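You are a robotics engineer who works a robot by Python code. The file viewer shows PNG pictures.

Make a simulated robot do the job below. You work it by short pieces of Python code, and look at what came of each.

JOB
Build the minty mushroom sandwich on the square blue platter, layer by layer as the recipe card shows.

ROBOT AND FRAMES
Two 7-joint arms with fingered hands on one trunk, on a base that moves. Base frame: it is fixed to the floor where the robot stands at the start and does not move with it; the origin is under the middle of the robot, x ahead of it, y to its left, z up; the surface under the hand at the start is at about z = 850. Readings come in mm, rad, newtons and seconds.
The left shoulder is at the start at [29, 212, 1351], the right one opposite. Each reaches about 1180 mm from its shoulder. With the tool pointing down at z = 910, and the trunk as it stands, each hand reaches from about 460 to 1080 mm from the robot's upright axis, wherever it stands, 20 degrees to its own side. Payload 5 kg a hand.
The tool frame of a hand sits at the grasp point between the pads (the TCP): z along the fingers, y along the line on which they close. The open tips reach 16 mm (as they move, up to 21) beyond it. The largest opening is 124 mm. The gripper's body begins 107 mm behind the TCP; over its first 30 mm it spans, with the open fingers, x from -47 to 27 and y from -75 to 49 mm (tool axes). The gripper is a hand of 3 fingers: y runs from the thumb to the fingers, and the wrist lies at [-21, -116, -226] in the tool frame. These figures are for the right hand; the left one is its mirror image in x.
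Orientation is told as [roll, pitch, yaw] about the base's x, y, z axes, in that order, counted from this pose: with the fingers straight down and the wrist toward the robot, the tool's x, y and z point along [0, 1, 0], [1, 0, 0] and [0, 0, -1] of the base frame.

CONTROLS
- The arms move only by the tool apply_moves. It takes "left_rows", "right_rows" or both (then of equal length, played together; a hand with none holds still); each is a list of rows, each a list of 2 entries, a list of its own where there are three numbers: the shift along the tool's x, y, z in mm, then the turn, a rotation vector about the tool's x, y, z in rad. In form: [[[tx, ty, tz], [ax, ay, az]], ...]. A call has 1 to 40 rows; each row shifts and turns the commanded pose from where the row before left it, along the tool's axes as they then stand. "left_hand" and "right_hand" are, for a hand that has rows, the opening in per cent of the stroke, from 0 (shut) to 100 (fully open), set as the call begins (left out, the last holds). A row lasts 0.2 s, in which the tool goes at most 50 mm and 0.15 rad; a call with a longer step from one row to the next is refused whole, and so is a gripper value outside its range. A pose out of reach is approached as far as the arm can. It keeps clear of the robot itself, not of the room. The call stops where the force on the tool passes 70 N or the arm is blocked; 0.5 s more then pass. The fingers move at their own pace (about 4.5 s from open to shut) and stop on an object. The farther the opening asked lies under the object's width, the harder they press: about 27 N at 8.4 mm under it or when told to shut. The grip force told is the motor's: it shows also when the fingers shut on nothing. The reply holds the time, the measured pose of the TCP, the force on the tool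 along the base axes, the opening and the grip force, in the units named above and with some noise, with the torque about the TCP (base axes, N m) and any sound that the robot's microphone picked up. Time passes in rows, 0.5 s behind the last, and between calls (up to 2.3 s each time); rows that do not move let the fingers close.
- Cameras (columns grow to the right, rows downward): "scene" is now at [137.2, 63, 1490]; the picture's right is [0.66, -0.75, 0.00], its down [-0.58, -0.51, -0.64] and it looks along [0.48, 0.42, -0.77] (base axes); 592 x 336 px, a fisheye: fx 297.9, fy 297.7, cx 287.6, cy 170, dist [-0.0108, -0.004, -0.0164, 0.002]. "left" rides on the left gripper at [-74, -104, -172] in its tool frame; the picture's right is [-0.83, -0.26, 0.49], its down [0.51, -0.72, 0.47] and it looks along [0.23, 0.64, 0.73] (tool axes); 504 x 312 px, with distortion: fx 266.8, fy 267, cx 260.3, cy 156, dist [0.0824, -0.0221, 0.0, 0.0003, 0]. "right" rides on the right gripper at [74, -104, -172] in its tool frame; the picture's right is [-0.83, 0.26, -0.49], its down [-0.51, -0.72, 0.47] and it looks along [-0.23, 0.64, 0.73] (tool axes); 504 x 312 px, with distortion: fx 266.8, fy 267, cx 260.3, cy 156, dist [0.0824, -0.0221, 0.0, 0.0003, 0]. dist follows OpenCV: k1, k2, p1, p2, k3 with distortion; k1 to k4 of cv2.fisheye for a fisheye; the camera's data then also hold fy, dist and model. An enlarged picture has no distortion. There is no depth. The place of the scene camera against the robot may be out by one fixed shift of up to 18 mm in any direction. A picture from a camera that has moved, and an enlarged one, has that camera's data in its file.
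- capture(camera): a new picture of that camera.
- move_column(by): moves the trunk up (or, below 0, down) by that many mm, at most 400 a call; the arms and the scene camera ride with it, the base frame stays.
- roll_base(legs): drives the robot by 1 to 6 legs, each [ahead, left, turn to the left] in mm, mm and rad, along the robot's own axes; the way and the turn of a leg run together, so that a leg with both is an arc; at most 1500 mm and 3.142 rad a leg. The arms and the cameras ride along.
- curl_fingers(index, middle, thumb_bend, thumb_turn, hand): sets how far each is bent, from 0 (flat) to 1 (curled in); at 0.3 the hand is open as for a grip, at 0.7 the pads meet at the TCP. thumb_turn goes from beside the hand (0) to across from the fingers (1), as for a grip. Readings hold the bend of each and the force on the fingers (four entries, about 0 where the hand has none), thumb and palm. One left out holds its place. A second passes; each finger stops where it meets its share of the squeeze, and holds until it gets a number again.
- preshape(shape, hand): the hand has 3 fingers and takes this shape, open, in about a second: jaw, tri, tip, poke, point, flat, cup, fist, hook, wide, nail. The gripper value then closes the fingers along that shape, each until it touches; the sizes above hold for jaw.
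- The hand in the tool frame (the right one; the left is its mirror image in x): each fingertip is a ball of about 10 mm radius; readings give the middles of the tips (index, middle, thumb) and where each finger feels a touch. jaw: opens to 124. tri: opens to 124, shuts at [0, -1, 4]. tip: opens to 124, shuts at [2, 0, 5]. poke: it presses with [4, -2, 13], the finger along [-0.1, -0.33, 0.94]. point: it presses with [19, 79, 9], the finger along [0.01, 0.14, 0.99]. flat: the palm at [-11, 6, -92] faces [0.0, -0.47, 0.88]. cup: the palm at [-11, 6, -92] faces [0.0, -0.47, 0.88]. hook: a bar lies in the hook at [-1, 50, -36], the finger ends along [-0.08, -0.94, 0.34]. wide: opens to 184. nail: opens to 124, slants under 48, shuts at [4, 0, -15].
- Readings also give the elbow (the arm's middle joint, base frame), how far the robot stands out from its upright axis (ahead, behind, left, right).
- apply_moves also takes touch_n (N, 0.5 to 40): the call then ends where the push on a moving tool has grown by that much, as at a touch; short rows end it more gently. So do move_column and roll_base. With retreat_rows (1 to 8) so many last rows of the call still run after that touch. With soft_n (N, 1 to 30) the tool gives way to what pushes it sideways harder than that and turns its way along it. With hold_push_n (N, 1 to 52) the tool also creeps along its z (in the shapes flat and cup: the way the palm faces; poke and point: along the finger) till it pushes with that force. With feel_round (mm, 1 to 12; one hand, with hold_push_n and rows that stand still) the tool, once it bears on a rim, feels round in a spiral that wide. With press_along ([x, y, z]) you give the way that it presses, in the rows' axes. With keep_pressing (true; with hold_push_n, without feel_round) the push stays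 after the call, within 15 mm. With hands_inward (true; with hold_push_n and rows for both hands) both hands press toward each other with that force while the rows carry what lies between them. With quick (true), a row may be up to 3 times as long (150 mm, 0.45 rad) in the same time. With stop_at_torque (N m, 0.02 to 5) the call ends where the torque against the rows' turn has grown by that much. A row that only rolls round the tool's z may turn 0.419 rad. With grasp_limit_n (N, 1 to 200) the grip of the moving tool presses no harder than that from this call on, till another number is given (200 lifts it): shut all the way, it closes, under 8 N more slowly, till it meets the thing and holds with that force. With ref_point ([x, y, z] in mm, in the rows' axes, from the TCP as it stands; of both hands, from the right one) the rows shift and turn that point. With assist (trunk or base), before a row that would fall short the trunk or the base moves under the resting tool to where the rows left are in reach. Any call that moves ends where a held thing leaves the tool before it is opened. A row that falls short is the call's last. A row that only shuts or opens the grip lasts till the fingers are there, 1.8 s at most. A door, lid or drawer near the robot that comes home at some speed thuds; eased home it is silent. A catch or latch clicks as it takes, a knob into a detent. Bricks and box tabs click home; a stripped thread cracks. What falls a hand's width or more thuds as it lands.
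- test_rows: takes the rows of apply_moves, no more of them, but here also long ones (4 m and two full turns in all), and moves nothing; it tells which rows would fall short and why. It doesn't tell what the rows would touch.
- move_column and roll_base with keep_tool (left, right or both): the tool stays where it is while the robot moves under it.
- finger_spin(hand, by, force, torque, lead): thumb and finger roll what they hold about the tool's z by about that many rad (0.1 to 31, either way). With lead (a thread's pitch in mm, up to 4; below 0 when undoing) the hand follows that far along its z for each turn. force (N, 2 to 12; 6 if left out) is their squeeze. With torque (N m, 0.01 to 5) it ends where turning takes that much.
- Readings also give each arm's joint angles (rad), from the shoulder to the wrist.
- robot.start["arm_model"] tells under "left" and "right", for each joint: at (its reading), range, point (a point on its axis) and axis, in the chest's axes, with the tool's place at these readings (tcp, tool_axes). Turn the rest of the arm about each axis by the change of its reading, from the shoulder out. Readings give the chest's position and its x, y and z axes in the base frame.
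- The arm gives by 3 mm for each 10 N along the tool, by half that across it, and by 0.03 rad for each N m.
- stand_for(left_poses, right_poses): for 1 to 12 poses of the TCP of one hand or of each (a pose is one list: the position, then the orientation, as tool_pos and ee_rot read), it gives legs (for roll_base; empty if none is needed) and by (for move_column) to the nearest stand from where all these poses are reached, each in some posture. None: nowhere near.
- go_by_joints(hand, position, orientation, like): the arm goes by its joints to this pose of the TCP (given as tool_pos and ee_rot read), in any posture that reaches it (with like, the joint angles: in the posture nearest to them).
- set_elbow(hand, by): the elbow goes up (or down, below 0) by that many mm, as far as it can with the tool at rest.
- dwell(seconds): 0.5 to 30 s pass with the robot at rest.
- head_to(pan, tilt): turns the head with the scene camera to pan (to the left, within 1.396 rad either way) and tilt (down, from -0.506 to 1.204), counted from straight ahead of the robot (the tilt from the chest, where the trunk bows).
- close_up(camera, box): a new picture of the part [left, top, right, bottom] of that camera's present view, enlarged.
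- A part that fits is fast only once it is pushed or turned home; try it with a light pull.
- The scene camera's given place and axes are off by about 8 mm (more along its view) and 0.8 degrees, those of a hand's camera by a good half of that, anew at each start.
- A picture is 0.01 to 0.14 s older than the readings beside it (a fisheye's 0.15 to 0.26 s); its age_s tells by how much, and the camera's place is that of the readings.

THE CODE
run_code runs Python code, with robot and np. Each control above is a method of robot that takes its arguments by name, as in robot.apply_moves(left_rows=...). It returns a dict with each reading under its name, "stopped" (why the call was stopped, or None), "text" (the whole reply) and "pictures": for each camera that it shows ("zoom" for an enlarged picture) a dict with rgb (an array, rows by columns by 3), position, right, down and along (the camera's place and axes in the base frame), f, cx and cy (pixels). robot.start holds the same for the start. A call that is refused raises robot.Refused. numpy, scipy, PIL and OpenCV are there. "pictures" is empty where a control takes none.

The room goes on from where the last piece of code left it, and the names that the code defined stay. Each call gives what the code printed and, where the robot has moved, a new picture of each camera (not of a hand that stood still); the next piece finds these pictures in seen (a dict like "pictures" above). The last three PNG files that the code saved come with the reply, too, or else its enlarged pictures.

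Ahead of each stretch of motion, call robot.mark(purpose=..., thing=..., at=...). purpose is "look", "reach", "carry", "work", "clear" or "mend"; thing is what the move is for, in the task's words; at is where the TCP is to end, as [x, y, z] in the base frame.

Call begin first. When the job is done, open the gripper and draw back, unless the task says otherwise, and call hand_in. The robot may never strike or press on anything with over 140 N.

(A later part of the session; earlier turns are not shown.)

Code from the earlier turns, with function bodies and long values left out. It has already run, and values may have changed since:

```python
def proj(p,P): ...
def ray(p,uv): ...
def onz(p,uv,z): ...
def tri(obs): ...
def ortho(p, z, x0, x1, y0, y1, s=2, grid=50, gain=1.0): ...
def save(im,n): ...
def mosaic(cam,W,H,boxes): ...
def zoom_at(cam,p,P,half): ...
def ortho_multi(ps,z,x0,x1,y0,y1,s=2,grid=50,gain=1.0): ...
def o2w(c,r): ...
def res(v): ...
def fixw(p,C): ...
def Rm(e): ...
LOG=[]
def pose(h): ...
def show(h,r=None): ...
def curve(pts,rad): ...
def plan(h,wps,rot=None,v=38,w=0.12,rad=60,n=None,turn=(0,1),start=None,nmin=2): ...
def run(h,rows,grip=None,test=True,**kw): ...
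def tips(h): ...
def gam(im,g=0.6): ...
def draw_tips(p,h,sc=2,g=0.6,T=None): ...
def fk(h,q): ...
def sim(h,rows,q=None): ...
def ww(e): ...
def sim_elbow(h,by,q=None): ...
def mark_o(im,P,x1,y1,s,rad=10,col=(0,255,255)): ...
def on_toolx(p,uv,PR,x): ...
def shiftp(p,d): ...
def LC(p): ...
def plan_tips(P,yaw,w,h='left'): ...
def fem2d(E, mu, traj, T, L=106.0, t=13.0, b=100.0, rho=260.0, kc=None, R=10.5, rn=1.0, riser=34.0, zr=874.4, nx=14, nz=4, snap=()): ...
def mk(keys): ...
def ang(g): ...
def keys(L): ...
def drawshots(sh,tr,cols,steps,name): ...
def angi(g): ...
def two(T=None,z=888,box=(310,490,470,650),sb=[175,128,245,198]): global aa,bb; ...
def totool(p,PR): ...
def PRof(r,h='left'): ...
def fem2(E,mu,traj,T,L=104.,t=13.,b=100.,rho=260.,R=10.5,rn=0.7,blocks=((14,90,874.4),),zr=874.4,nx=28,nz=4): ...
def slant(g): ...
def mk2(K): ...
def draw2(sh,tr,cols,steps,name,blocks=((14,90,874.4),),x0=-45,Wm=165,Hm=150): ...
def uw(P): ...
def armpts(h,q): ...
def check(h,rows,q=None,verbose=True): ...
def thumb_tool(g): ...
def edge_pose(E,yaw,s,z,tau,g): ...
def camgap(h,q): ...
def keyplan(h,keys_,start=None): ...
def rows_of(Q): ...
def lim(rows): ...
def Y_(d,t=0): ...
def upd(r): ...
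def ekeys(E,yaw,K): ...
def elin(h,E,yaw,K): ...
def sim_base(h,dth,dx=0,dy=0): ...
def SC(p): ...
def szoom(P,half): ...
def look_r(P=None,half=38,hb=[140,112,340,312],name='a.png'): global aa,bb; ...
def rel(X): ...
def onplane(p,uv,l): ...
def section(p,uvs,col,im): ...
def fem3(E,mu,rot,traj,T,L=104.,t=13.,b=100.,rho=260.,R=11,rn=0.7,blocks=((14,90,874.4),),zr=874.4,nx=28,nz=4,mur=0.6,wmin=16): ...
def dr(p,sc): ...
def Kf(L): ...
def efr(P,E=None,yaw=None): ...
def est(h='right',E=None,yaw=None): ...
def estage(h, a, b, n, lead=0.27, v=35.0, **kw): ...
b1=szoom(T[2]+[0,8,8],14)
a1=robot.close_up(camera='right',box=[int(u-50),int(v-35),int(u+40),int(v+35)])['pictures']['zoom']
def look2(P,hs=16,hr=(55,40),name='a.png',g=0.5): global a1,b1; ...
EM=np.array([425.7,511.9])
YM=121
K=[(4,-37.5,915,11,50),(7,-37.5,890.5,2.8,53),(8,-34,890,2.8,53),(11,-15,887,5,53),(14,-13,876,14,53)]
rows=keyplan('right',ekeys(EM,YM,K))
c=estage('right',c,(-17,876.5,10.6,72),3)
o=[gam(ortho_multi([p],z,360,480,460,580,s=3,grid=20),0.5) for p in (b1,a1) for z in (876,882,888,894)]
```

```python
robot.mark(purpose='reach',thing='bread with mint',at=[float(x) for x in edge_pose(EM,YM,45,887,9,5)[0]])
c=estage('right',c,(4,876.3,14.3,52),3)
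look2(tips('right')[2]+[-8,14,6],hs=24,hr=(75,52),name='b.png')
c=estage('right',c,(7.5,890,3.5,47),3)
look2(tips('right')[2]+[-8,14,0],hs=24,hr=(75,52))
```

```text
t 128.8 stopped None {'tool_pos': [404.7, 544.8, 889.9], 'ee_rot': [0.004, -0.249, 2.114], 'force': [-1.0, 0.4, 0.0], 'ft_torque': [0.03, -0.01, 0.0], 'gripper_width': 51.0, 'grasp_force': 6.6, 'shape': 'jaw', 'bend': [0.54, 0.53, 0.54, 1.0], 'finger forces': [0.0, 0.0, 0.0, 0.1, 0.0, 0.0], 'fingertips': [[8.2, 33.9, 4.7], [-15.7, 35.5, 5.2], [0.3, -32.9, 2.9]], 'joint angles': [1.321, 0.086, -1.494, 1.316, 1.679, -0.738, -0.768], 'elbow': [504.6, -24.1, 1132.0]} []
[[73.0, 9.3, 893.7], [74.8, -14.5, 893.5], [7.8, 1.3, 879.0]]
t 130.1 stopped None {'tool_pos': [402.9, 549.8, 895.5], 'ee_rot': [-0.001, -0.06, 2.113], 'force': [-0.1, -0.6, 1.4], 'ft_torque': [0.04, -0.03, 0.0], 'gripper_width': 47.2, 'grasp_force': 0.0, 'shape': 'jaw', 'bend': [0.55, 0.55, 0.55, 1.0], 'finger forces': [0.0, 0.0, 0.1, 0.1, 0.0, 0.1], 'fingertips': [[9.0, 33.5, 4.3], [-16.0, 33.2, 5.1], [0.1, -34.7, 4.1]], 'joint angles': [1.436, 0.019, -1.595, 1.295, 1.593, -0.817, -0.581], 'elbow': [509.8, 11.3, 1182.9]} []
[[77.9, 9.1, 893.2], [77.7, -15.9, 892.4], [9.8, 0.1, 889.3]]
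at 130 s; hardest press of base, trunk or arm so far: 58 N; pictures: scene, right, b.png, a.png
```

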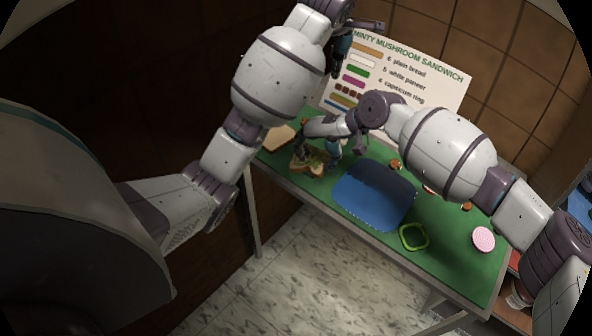

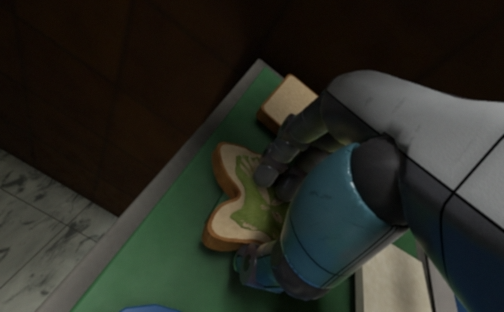

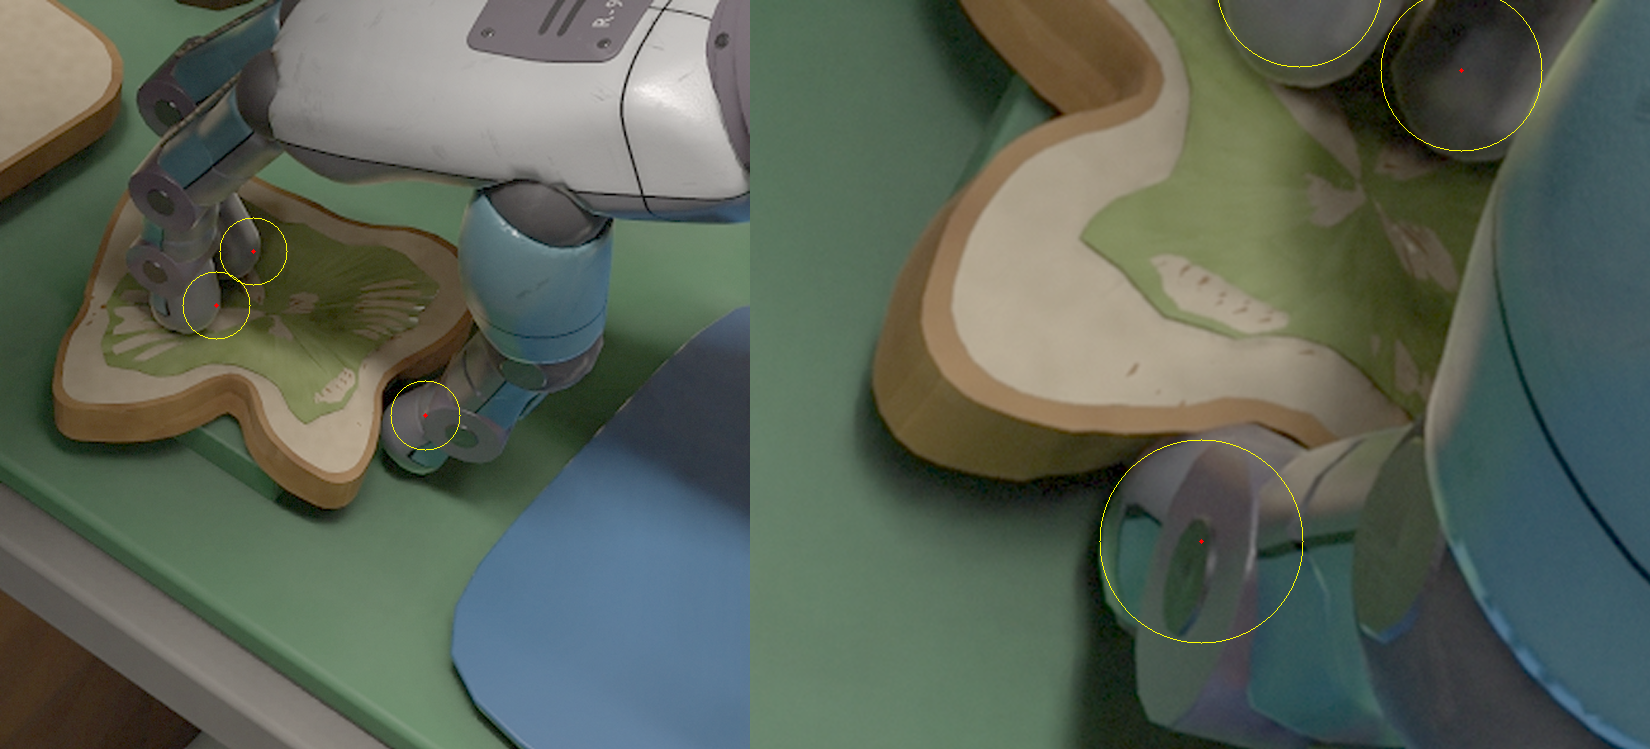

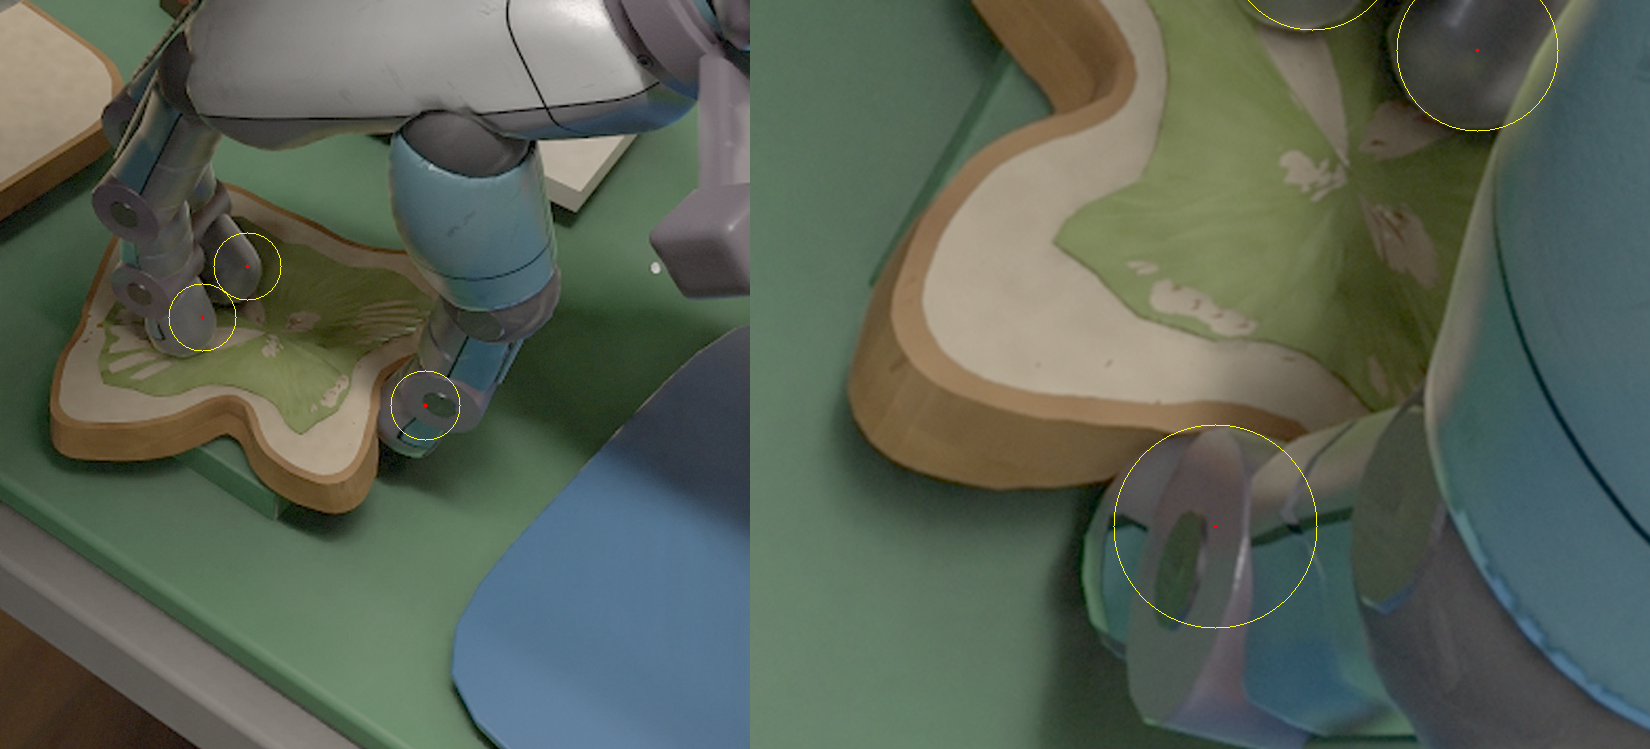

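```python
c=estage('right',c,(17,895,-0.5,37),2)
look2(tips('right')[2]+[-8,14,0],hs=24,hr=(75,52),name='b.png')
c=estage('right',c,(28,893,2,26),2)
look2(tips('right')[2]+[-8,14,0],hs=24,hr=(75,52))
```

```text
t 131.2 stopped None {'tool_pos': [400.5, 551.9, 900.4], 'ee_rot': [0.005, 0.007, 2.111], 'force': [0.4, 0.2, 0.2], 'ft_torque': [0.02, -0.03, 0.02], 'gripper_width': 36.3, 'grasp_force': 4.5, 'shape': 'jaw', 'bend': [0.61, 0.59, 0.59, 1.0], 'finger forces': [0.0, 0.0, 0.0, 0.0, 0.1, 0.0], 'fingertips': [[8.2, 24.0, 4.3], [-15.7, 26.7, 3.7], [1.1, -22.4, 1.9]], 'joint angles': [1.466, -0.017, -1.614, 1.271, 1.576, -0.864, -0.536], 'elbow': [507.7, 29.1, 1195.7]} []
[[71.2, 9.2, 896.0], [73.9, -14.7, 896.4], [24.9, 2.1, 898.7]]
t 132.1 stopped None {'tool_pos': [398.7, 555.7, 898.8], 'ee_rot': [-0.001, -0.037, 2.111], 'force': [-0.1, -0.3, 1.8], 'ft_torque': [-0.04, 0.0, -0.01], 'gripper_width': 26.7, 'grasp_force': 6.3, 'shape': 'jaw', 'bend': [0.65, 0.63, 0.63, 1.0], 'finger forces': [0.0, 0.0, 0.0, 0.1, 0.0, 0.0], 'fingertips': [[8.6, 19.3, 2.9], [-16.0, 22.1, 4.4], [0.5, -16.9, 2.0]], 'joint angles': [1.447, -0.01, -1.6, 1.274, 1.58, -0.836, -0.559], 'elbow': [504.0, 24.6, 1186.0]} []
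[[70.9, 9.2, 896.6], [73.7, -15.4, 895.2], [34.6, 1.1, 896.2]]
at 132 s; hardest press of base, trunk or arm so far: 58 N; pictures: scene, right, b.png, a.png
```

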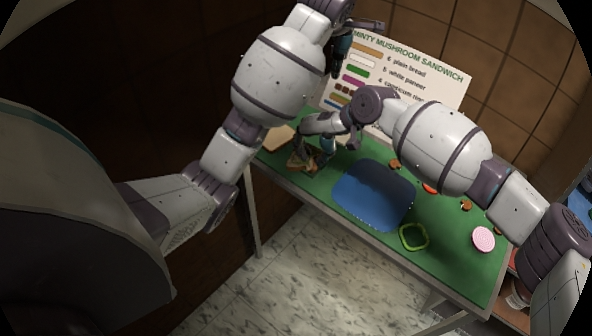

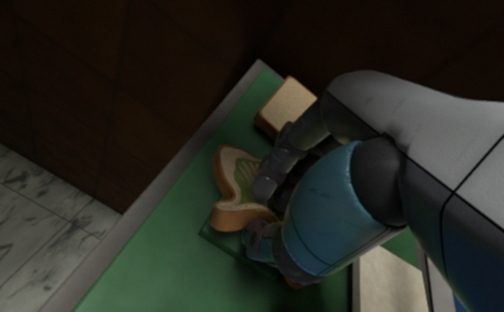

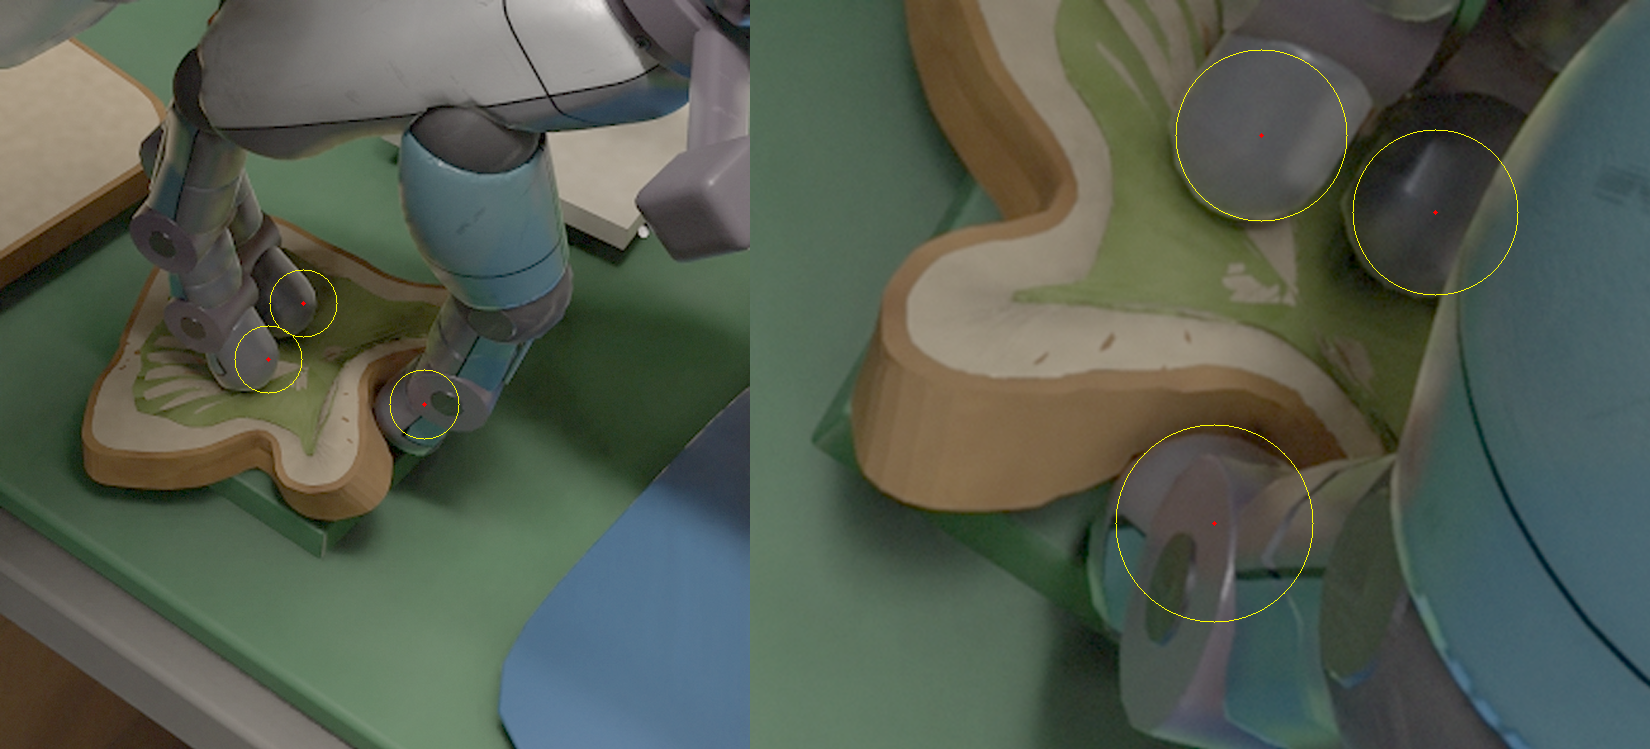

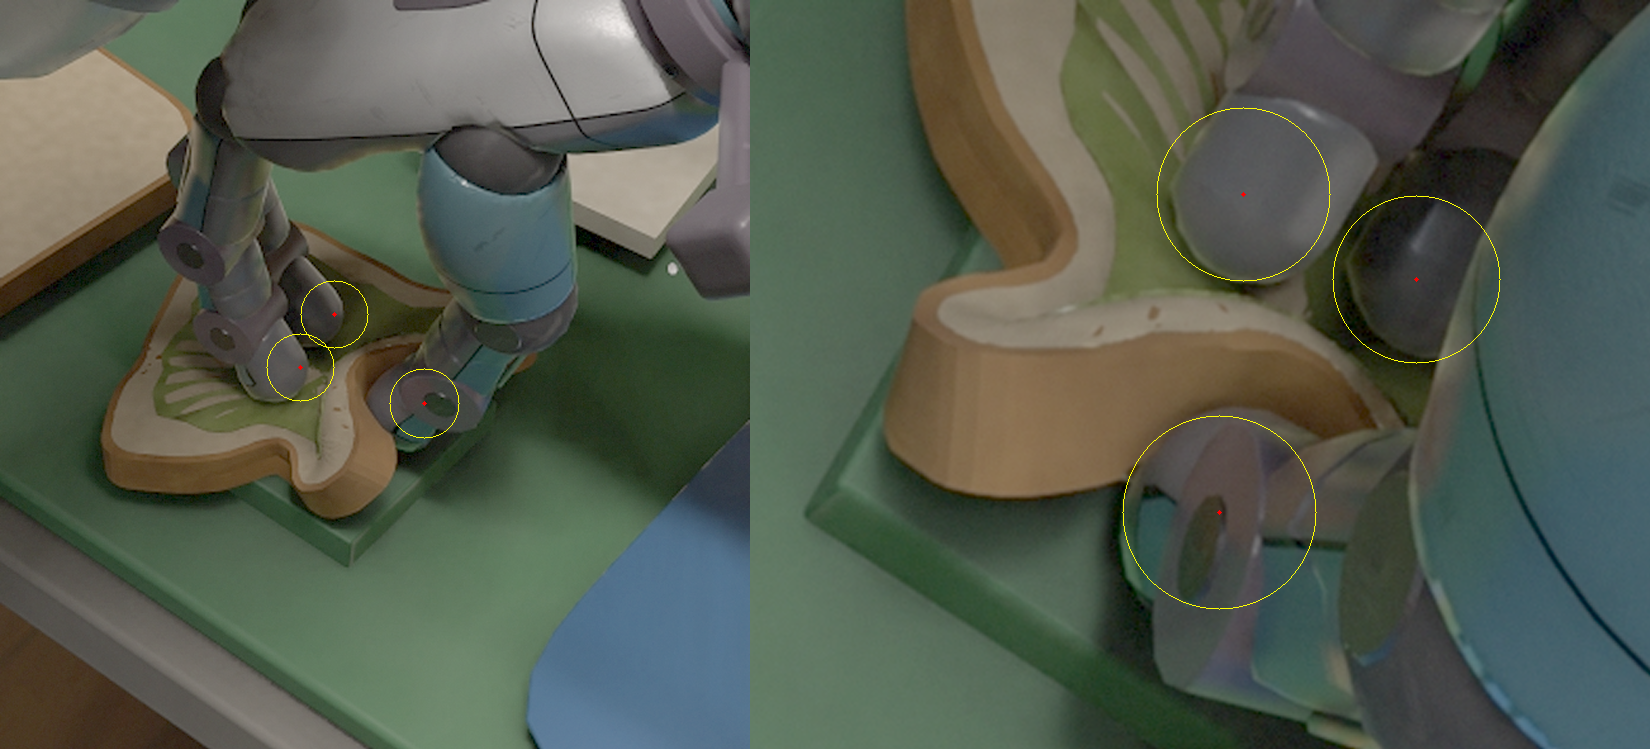

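```python
c=estage('right',c,(28,887.5,1,26),1)
rows=elin('right',EM,YM,[(0,)+tuple(c),(3,44,887,5,3),(7,44,887,5,3)])
r=run('right',rows,grip=0,grasp_limit_n=5);print(efr(tips('right')).tolist());c=(44,887,5,3)
look2(tips('right')[2]+[-8,14,0],hs=24,hr=(75,52))
```

```text
t 132.8 stopped None {'tool_pos': [398.6, 556.9, 894.3], 'ee_rot': [0.002, -0.018, 2.111], 'force': [1.6, -0.2, 3.6], 'ft_torque': [0.02, 0.01, -0.01], 'gripper_width': 22.9, 'grasp_force': 1.5, 'shape': 'jaw', 'bend': [0.64, 0.63, 0.63, 1.0], 'finger forces': [0.0, 0.1, 0.0, 0.0, 0.0, 0.0], 'fingertips': [[7.4, 19.0, 3.5], [-16.6, 21.3, 3.6], [0.2, -20.7, 2.9]], 'joint angles': [1.447, -0.019, -1.606, 1.262, 1.574, -0.845, -0.553], 'elbow': [501.8, 31.3, 1186.5]} []
[[71.6, 7.4, 891.2], [73.9, -16.6, 891.1], [31.9, 0.3, 891.0]]
t 134.4 stopped None {'tool_pos': [396.2, 559.1, 893.1], 'ee_rot': [-0.001, -0.088, 2.111], 'force': [0.3, 0.3, 2.4], 'mean force': [0.71, -0.55, 3.17], 'ft_torque': [0.07, 0.0, 0.02], 'gripper_width': 17.0, 'grasp_force': 5.3, 'shape': 'jaw', 'bend': [0.67, 0.66, 0.65, 1.0], 'finger forces': [0.0, 0.1, 0.0, 0.1, 0.1, 0.1], 'fingertips': [[8.4, 15.5, 3.8], [-15.6, 16.5, 2.9], [0.8, -15.1, 2.7]], 'joint angles': [1.428, 0.002, -1.593, 1.276, 1.604, -0.792, -0.597], 'elbow': [504.2, 18.3, 1176.1]} []
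[[71.4, 9.4, 890.7], [72.3, -14.6, 891.7], [40.8, 1.8, 889.1]]
at 134 s; hardest press of base, trunk or arm so far: 58 N; pictures: scene, right, a.png
```

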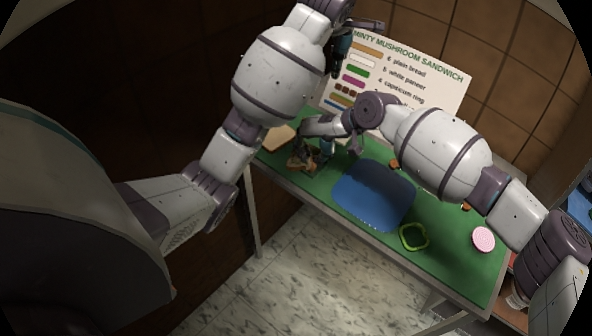

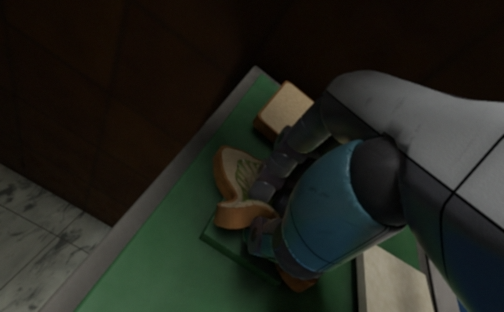

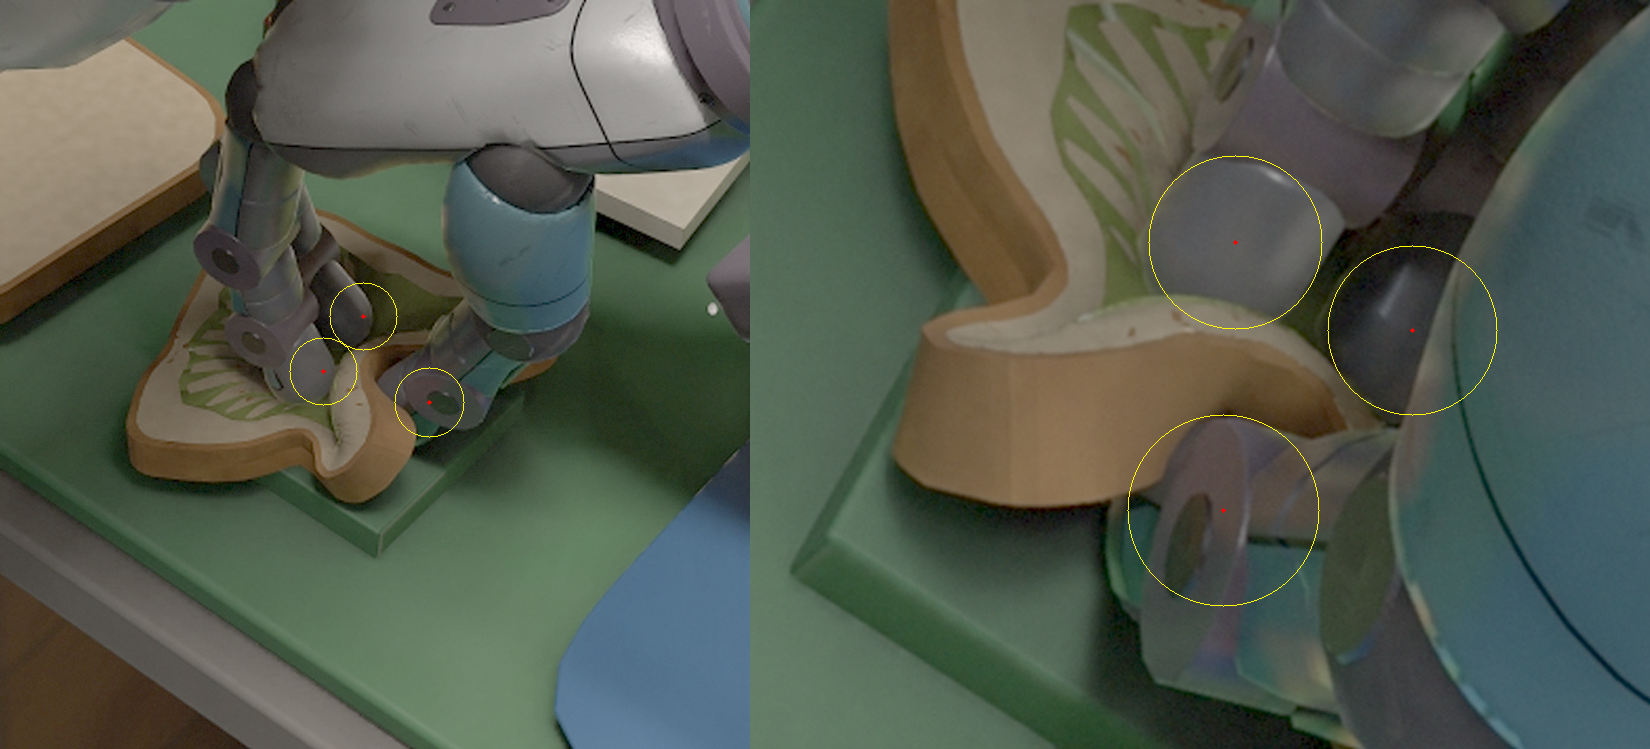

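```python
robot.mark(purpose='carry',thing='bread with mint',at=[513,380,891])
p,R=pose('right')
rows=keyplan('right',[(3,p+[4,-7,20],Y_(120,15)),(8,[440,492,921],Y_(114,27)),(13,[492,413,916],Y_(110,28)),(17,[512.8,380.2,891],Y_(109,26))]);print(lim(rows))
r=run('right',rows);print(tips('right').round(1))
look_r(pose('right')[0]+[-10,25,-10],half=44,hb=[130,130,370,312])
o=[gam(ortho_multi([p],z,380,640,280,560,s=2.5,grid=20),0.5) for p in (bb,aa) for z in (879,)]
save(np.hstack(o),'o.png')
```

```text
(np.float64(21.1), np.float64(0.068))
t 138.1 stopped None {'tool_pos': [513.6, 381.2, 891.4], 'ee_rot': [0.004, -0.454, 1.902], 'force': [-0.4, 0.1, 1.4], 'ft_torque': [0.03, 0.04, 0.0], 'gripper_width': 9.3, 'grasp_force': 5.2, 'shape': 'jaw', 'bend': [0.69, 0.68, 0.67, 1.0], 'finger forces': [0.0, 0.0, 0.0, 0.1, 0.5, 0.1], 'fingertips': [[7.9, 12.6, 4.9], [-15.7, 14.0, 4.8], [0.3, -10.6, 2.4]], 'touch': [None, None, [5.3, -15.6, 15.3]], 'joint angles': [1.15, 0.501, -1.319, 1.588, 1.812, -0.606, -0.934], 'elbow': [508.5, -233.0, 1095.1]} []
[[501.7 391.4 892.6]
 [523.6 400.2 893.2]
 [516.1 373.1 884.6]]
at 138 s; hardest press of base, trunk or arm so far: 58 N; pictures: scene, right, a.png, o.png
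```

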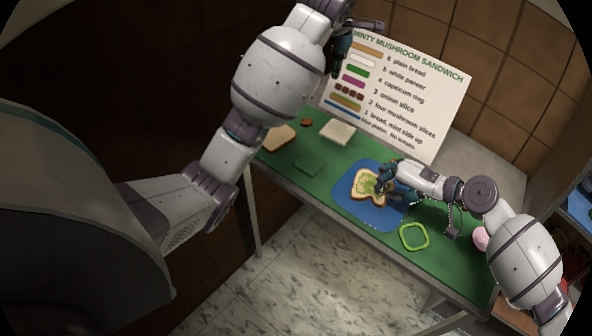

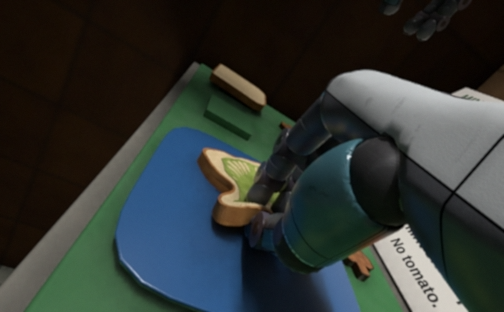

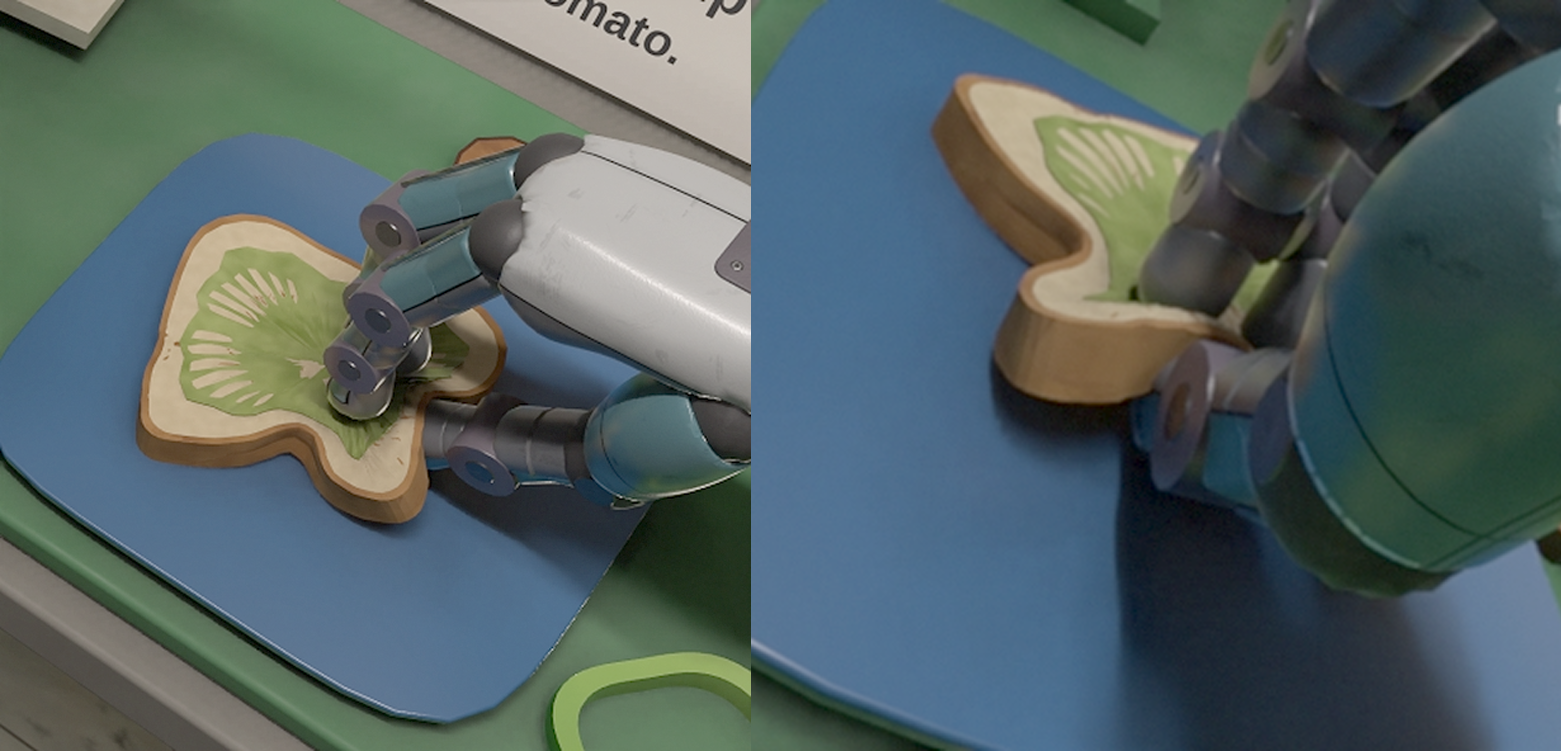

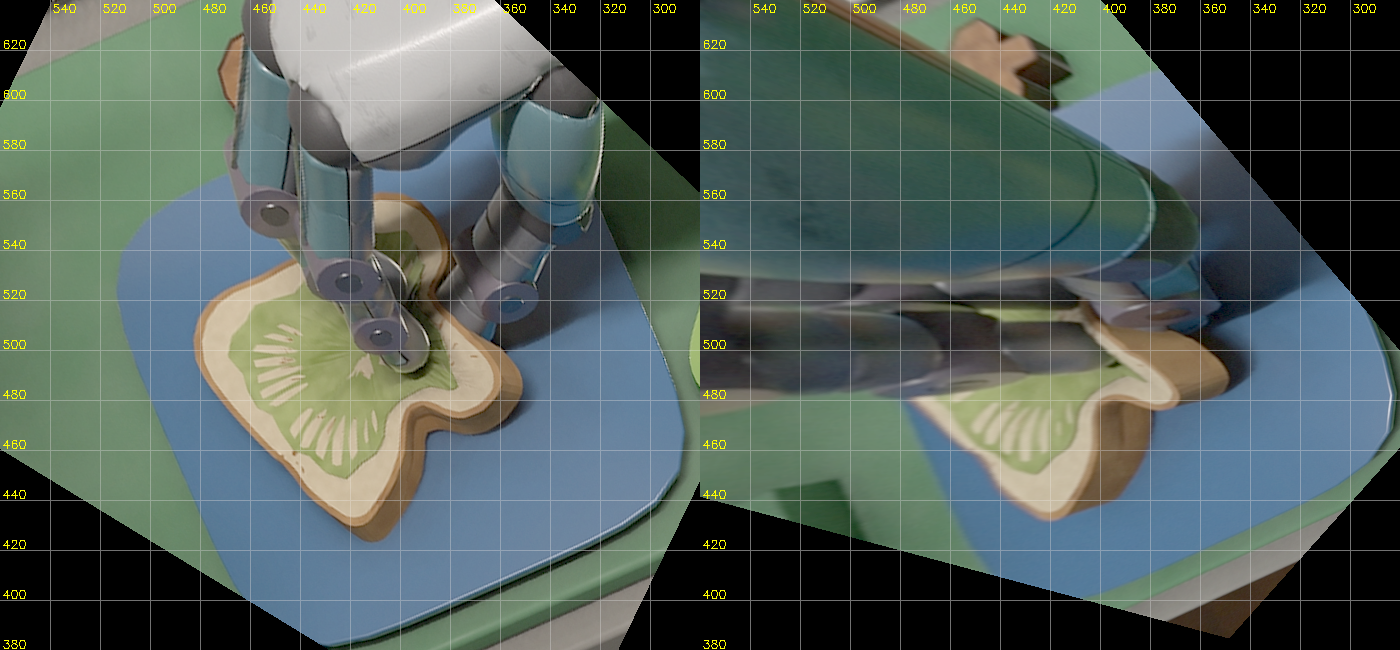

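```python
T=tips('right');EM=T[2,:2].copy();YM=109
robot.mark(purpose='clear',thing='bread with mint',at=[590,425,965])
K=ekeys(EM,YM,[(2,-10,887.5,26,24),(5,-27,887.5,24,45)])+[(7,[530,378,930],Y_(110,18)),(11,[590,425,965],Y_(113,4))]
rows=keyplan('right',K);print(lim(rows))
r=run('right',rows,grip=60,grasp_limit_n=10)
look_r(np.array([530,420,880.]),half=46,hb=[60,100,340,312])
RP=robot.capture(camera='right')['pictures']['right']
o=[gam(ortho_multi([p],z,400,660,300,540,s=3,grid=20),0.5) for p in (bb,RP) for z in (883,)]
save(np.hstack(o),'o.png')
```

```text
(np.float64(26.1), np.float64(0.076))
t 140.8 stopped None {'tool_pos': [588.4, 425.4, 966.1], 'ee_rot': [0.001, -0.066, 1.976], 'force': [0.2, 0.0, -0.6], 'ft_torque': [-0.01, -0.02, -0.01], 'gripper_width': 75.6, 'grasp_force': 0.1, 'shape': 'jaw', 'bend': [0.46, 0.46, 0.45, 0.99], 'finger forces': [0.0, 0.0, 0.0, 0.0, 0.0, 0.0], 'fingertips': [[8.6, 47.3, 5.6], [-15.9, 47.3, 5.0], [0.6, -48.3, 3.9]], 'joint angles': [1.491, 0.305, -1.457, 1.342, 1.723, -0.939, -0.712], 'elbow': [561.9, -115.9, 1211.8]} []
at 141 s; hardest press of base, trunk or arm so far: 58 N; pictures: scene, right, a.png, o.png
```

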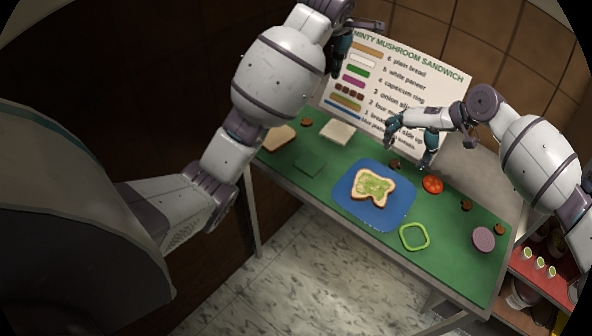

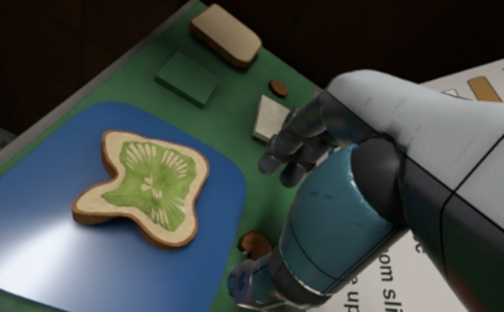

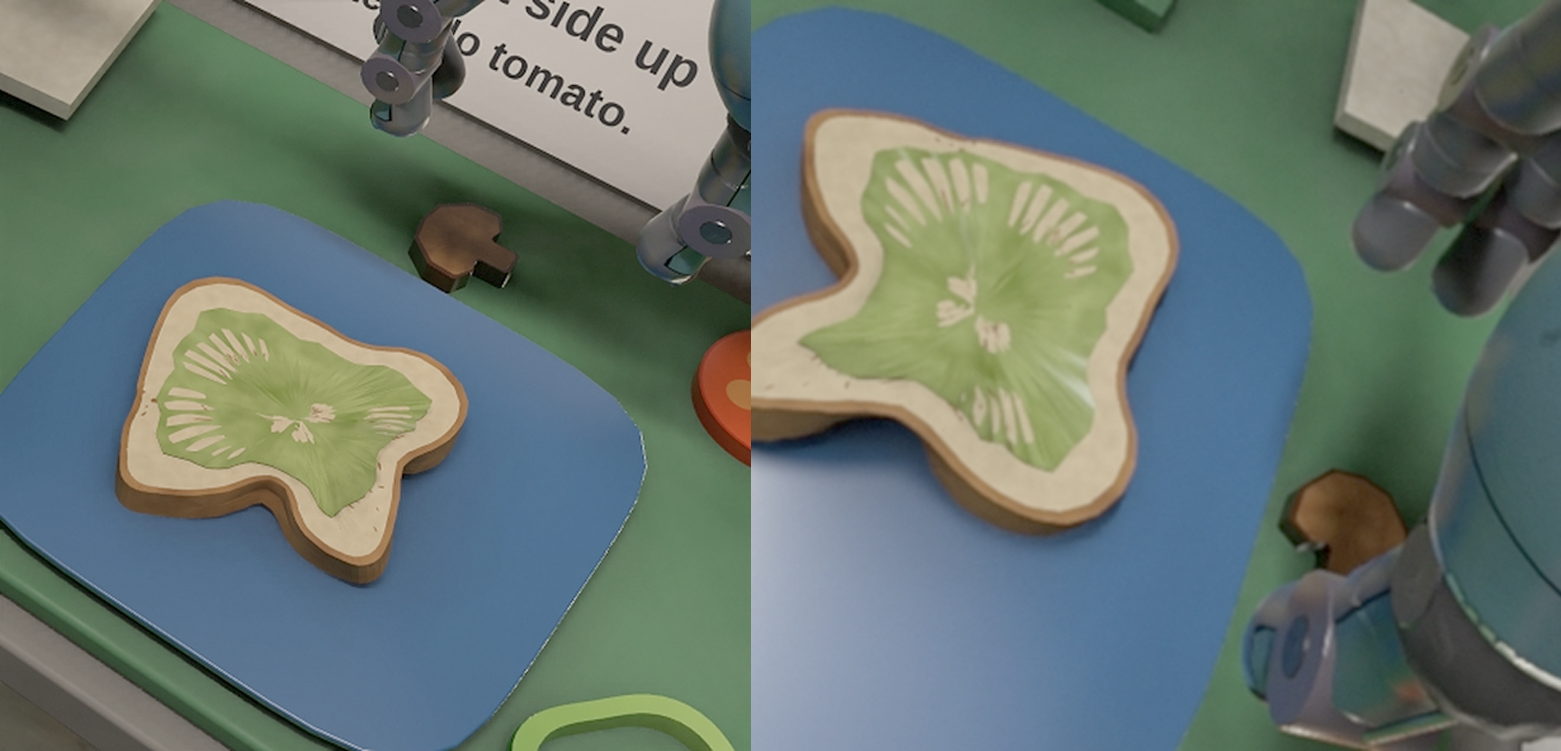

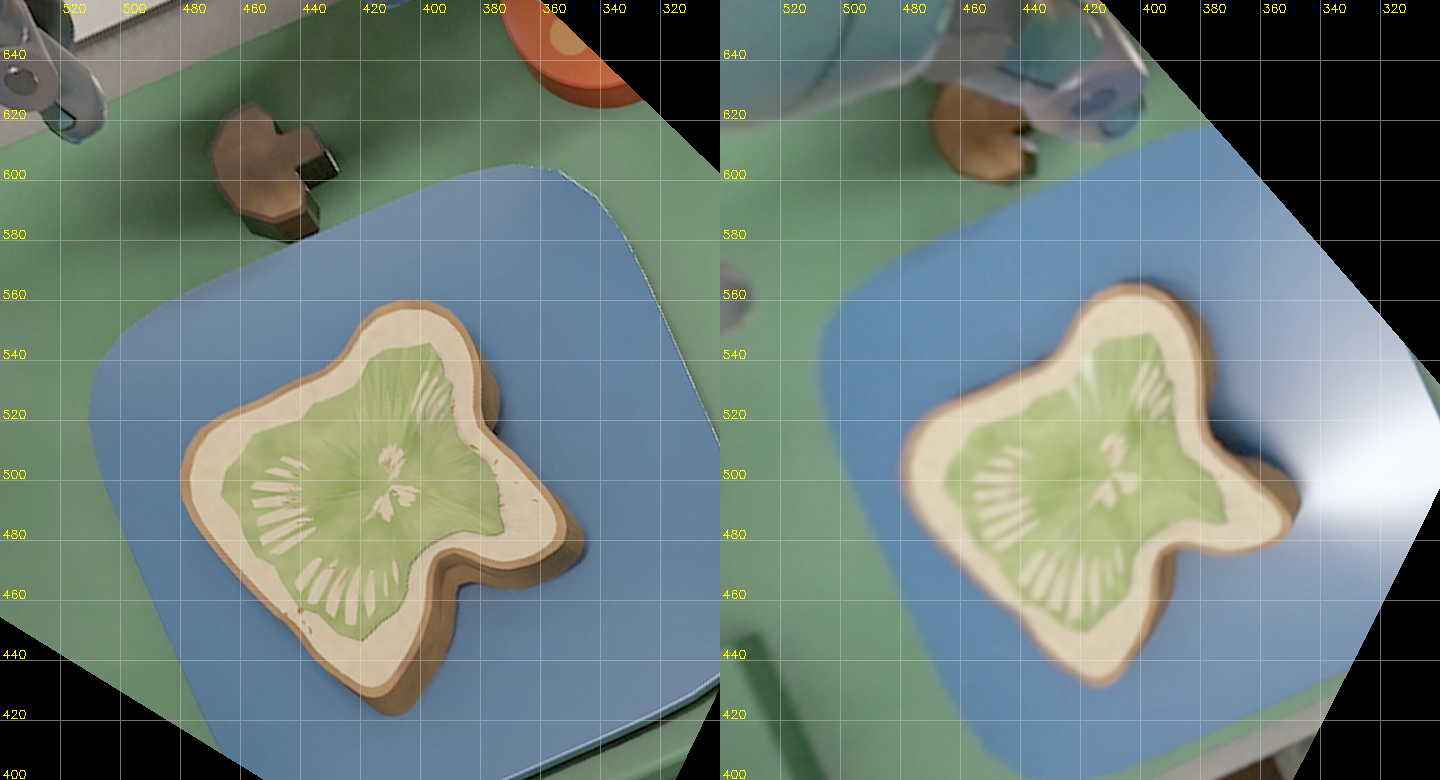

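```python
def hz(h,P,half):
    p=robot.capture(camera=h)['pictures'][h];u,v=proj(p,P);hw=half*1.6
    u=np.clip(u,hw,504-hw);v=np.clip(v,half,312-half)
    return robot.close_up(camera=h,box=[int(u-hw),int(v-half),int(u+hw),int(v+half)])['pictures']['zoom']
P=np.array([622,463,872.])
b1=szoom(P,20);a1=hz('right',P,36)
o=[gam(ortho_multi([p],z,580,660,420,500,s=6,grid=10),0.5) for p in (b1,a1) for z in (868,872,876)]
save(np.vstack([np.hstack(o[:3]),np.hstack(o[3:])]),'o.png')
MS={}
o=[]
for k,P in dict(m1=(471,723),m3=(725,250),m4=(773,131)).items():
    MS[k]=szoom(np.r_[P,872.],20);o.append(gam(ortho_multi([MS[k]],872,P[0]-40,P[0]+40,P[1]-40,P[1]+40,s=6,grid=10),0.5))
save(np.hstack(o),'m.png')
```

```text
at 141 s; hardest press of base, trunk or arm so far: 58 N; pictures: o.png, m.png
```

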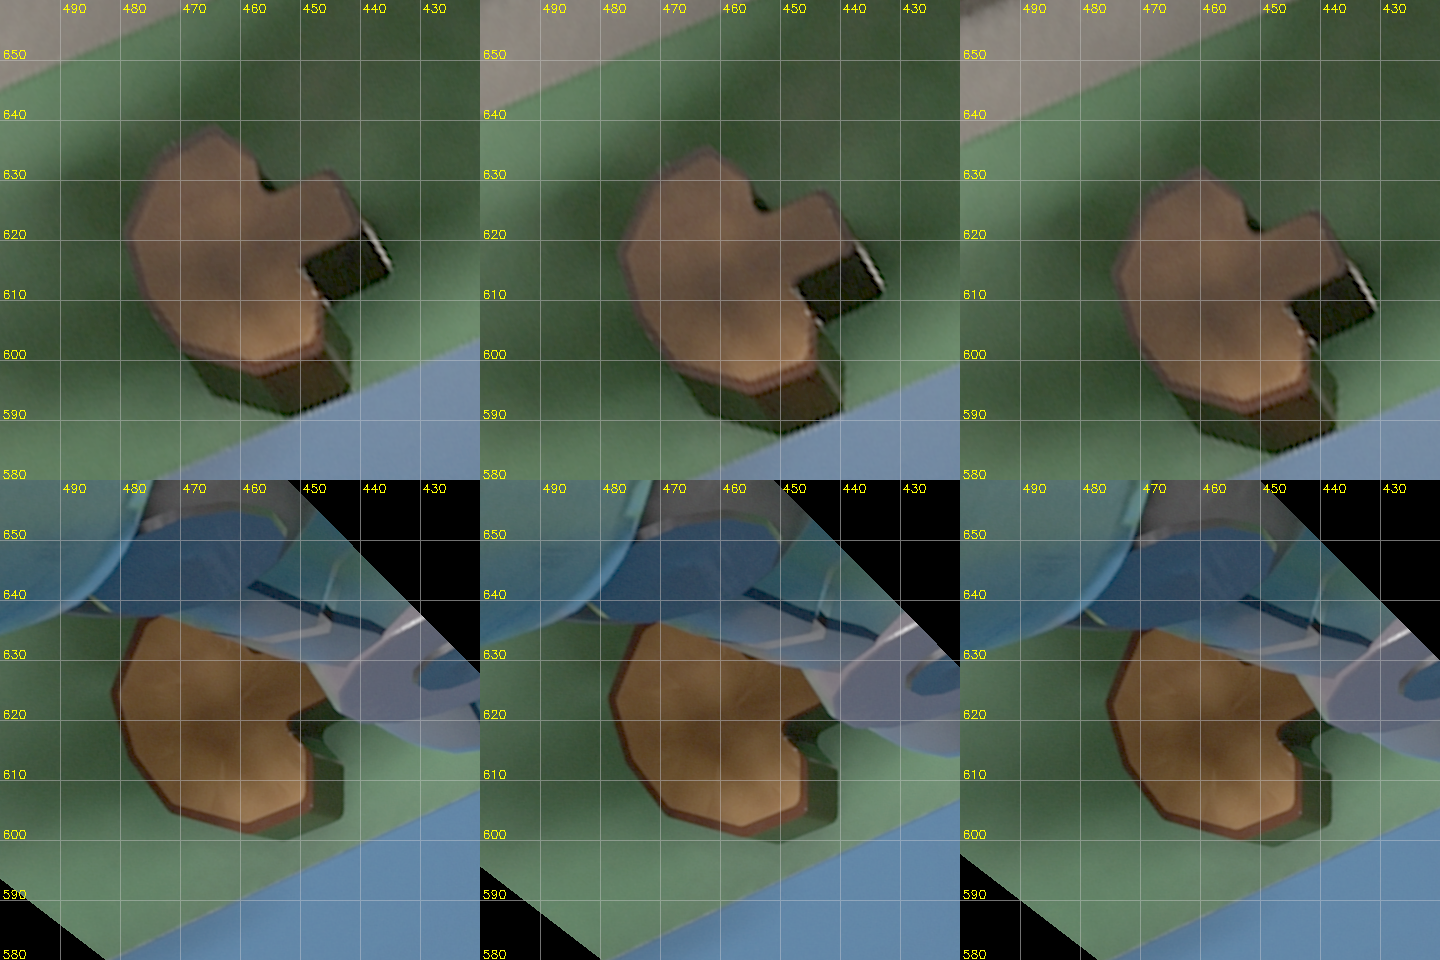

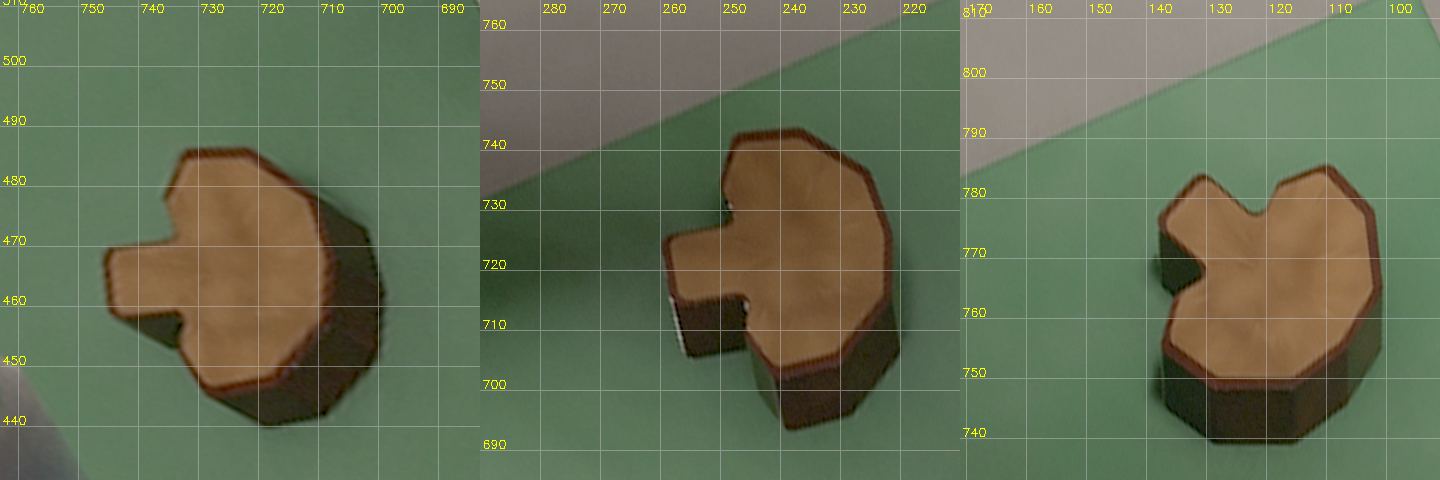

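```python
M2=np.array([621.,458.5])
robot.mark(purpose='reach',thing='mushroom slice',at=[621,458.5,872])
r=upd(robot.preshape(shape='nail',hand='right'));show('right',r)
Rr=Rm(Y_(115));tg=np.r_[M2,905]-Rr@[4,0,0]
rows=keyplan('right',[(5,tg+[0,-4,24],Y_(115,1)),(10,tg,Y_(115))]);print(lim(rows))
r=run('right',rows,grip=48/1.24);print(tips('right').round(1))
look2(np.r_[M2,885],hs=24,hr=(90,62))
```

```text
t 141.7 stopped None {'tool_pos': [588.7, 425.1, 966.6], 'ee_rot': [0.001, -0.067, 1.975], 'force': [-0.1, 0.3, -0.9], 'ft_torque': [0.0, -0.03, -0.03], 'gripper_width': 112.8, 'grasp_force': 0.0, 'shape': 'nail', 'bend': [0.32, 0.9, 0.34, 0.98], 'finger forces': [0.0, 0.1, 0.0, 0.1, 0.0, 0.1], 'fingertips': [[2.0, 66.7, 4.8], [-14.1, -3.5, -50.6], [-0.1, -72.5, 2.4]], 'joint angles': [1.491, 0.307, -1.457, 1.344, 1.721, -0.935, -0.71], 'elbow': [561.9, -115.9, 1211.8]} []
(np.float64(15.8), np.float64(0.015))
t 144.3 stopped None {'tool_pos': [625.7, 462.2, 902.4], 'ee_rot': [-0.003, 0.0, 2.009], 'force': [-0.1, 0.2, -0.6], 'ft_torque': [0.01, -0.01, 0.0], 'gripper_width': 48.9, 'grasp_force': 0.0, 'shape': 'nail', 'bend': [0.64, 0.93, 0.44, 1.0], 'finger forces': [0.0, 0.0, 0.0, 0.0, 0.0, 0.0], 'fingertips': [[2.8, 33.8, -15.0], [-14.1, -4.5, -57.9], [2.3, -34.5, -15.8]], 'joint angles': [1.461, 0.148, -1.47, 1.038, 1.749, -0.986, -0.904], 'elbow': [538.8, -47.0, 1198.4]} []
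[[608.8 491.6 917.4]
 [640.2 464.  960.3]
 [638.2 430.  918.2]]
at 144 s; hardest press of base, trunk or arm so far: 58 N; pictures: scene, right, a.png
```

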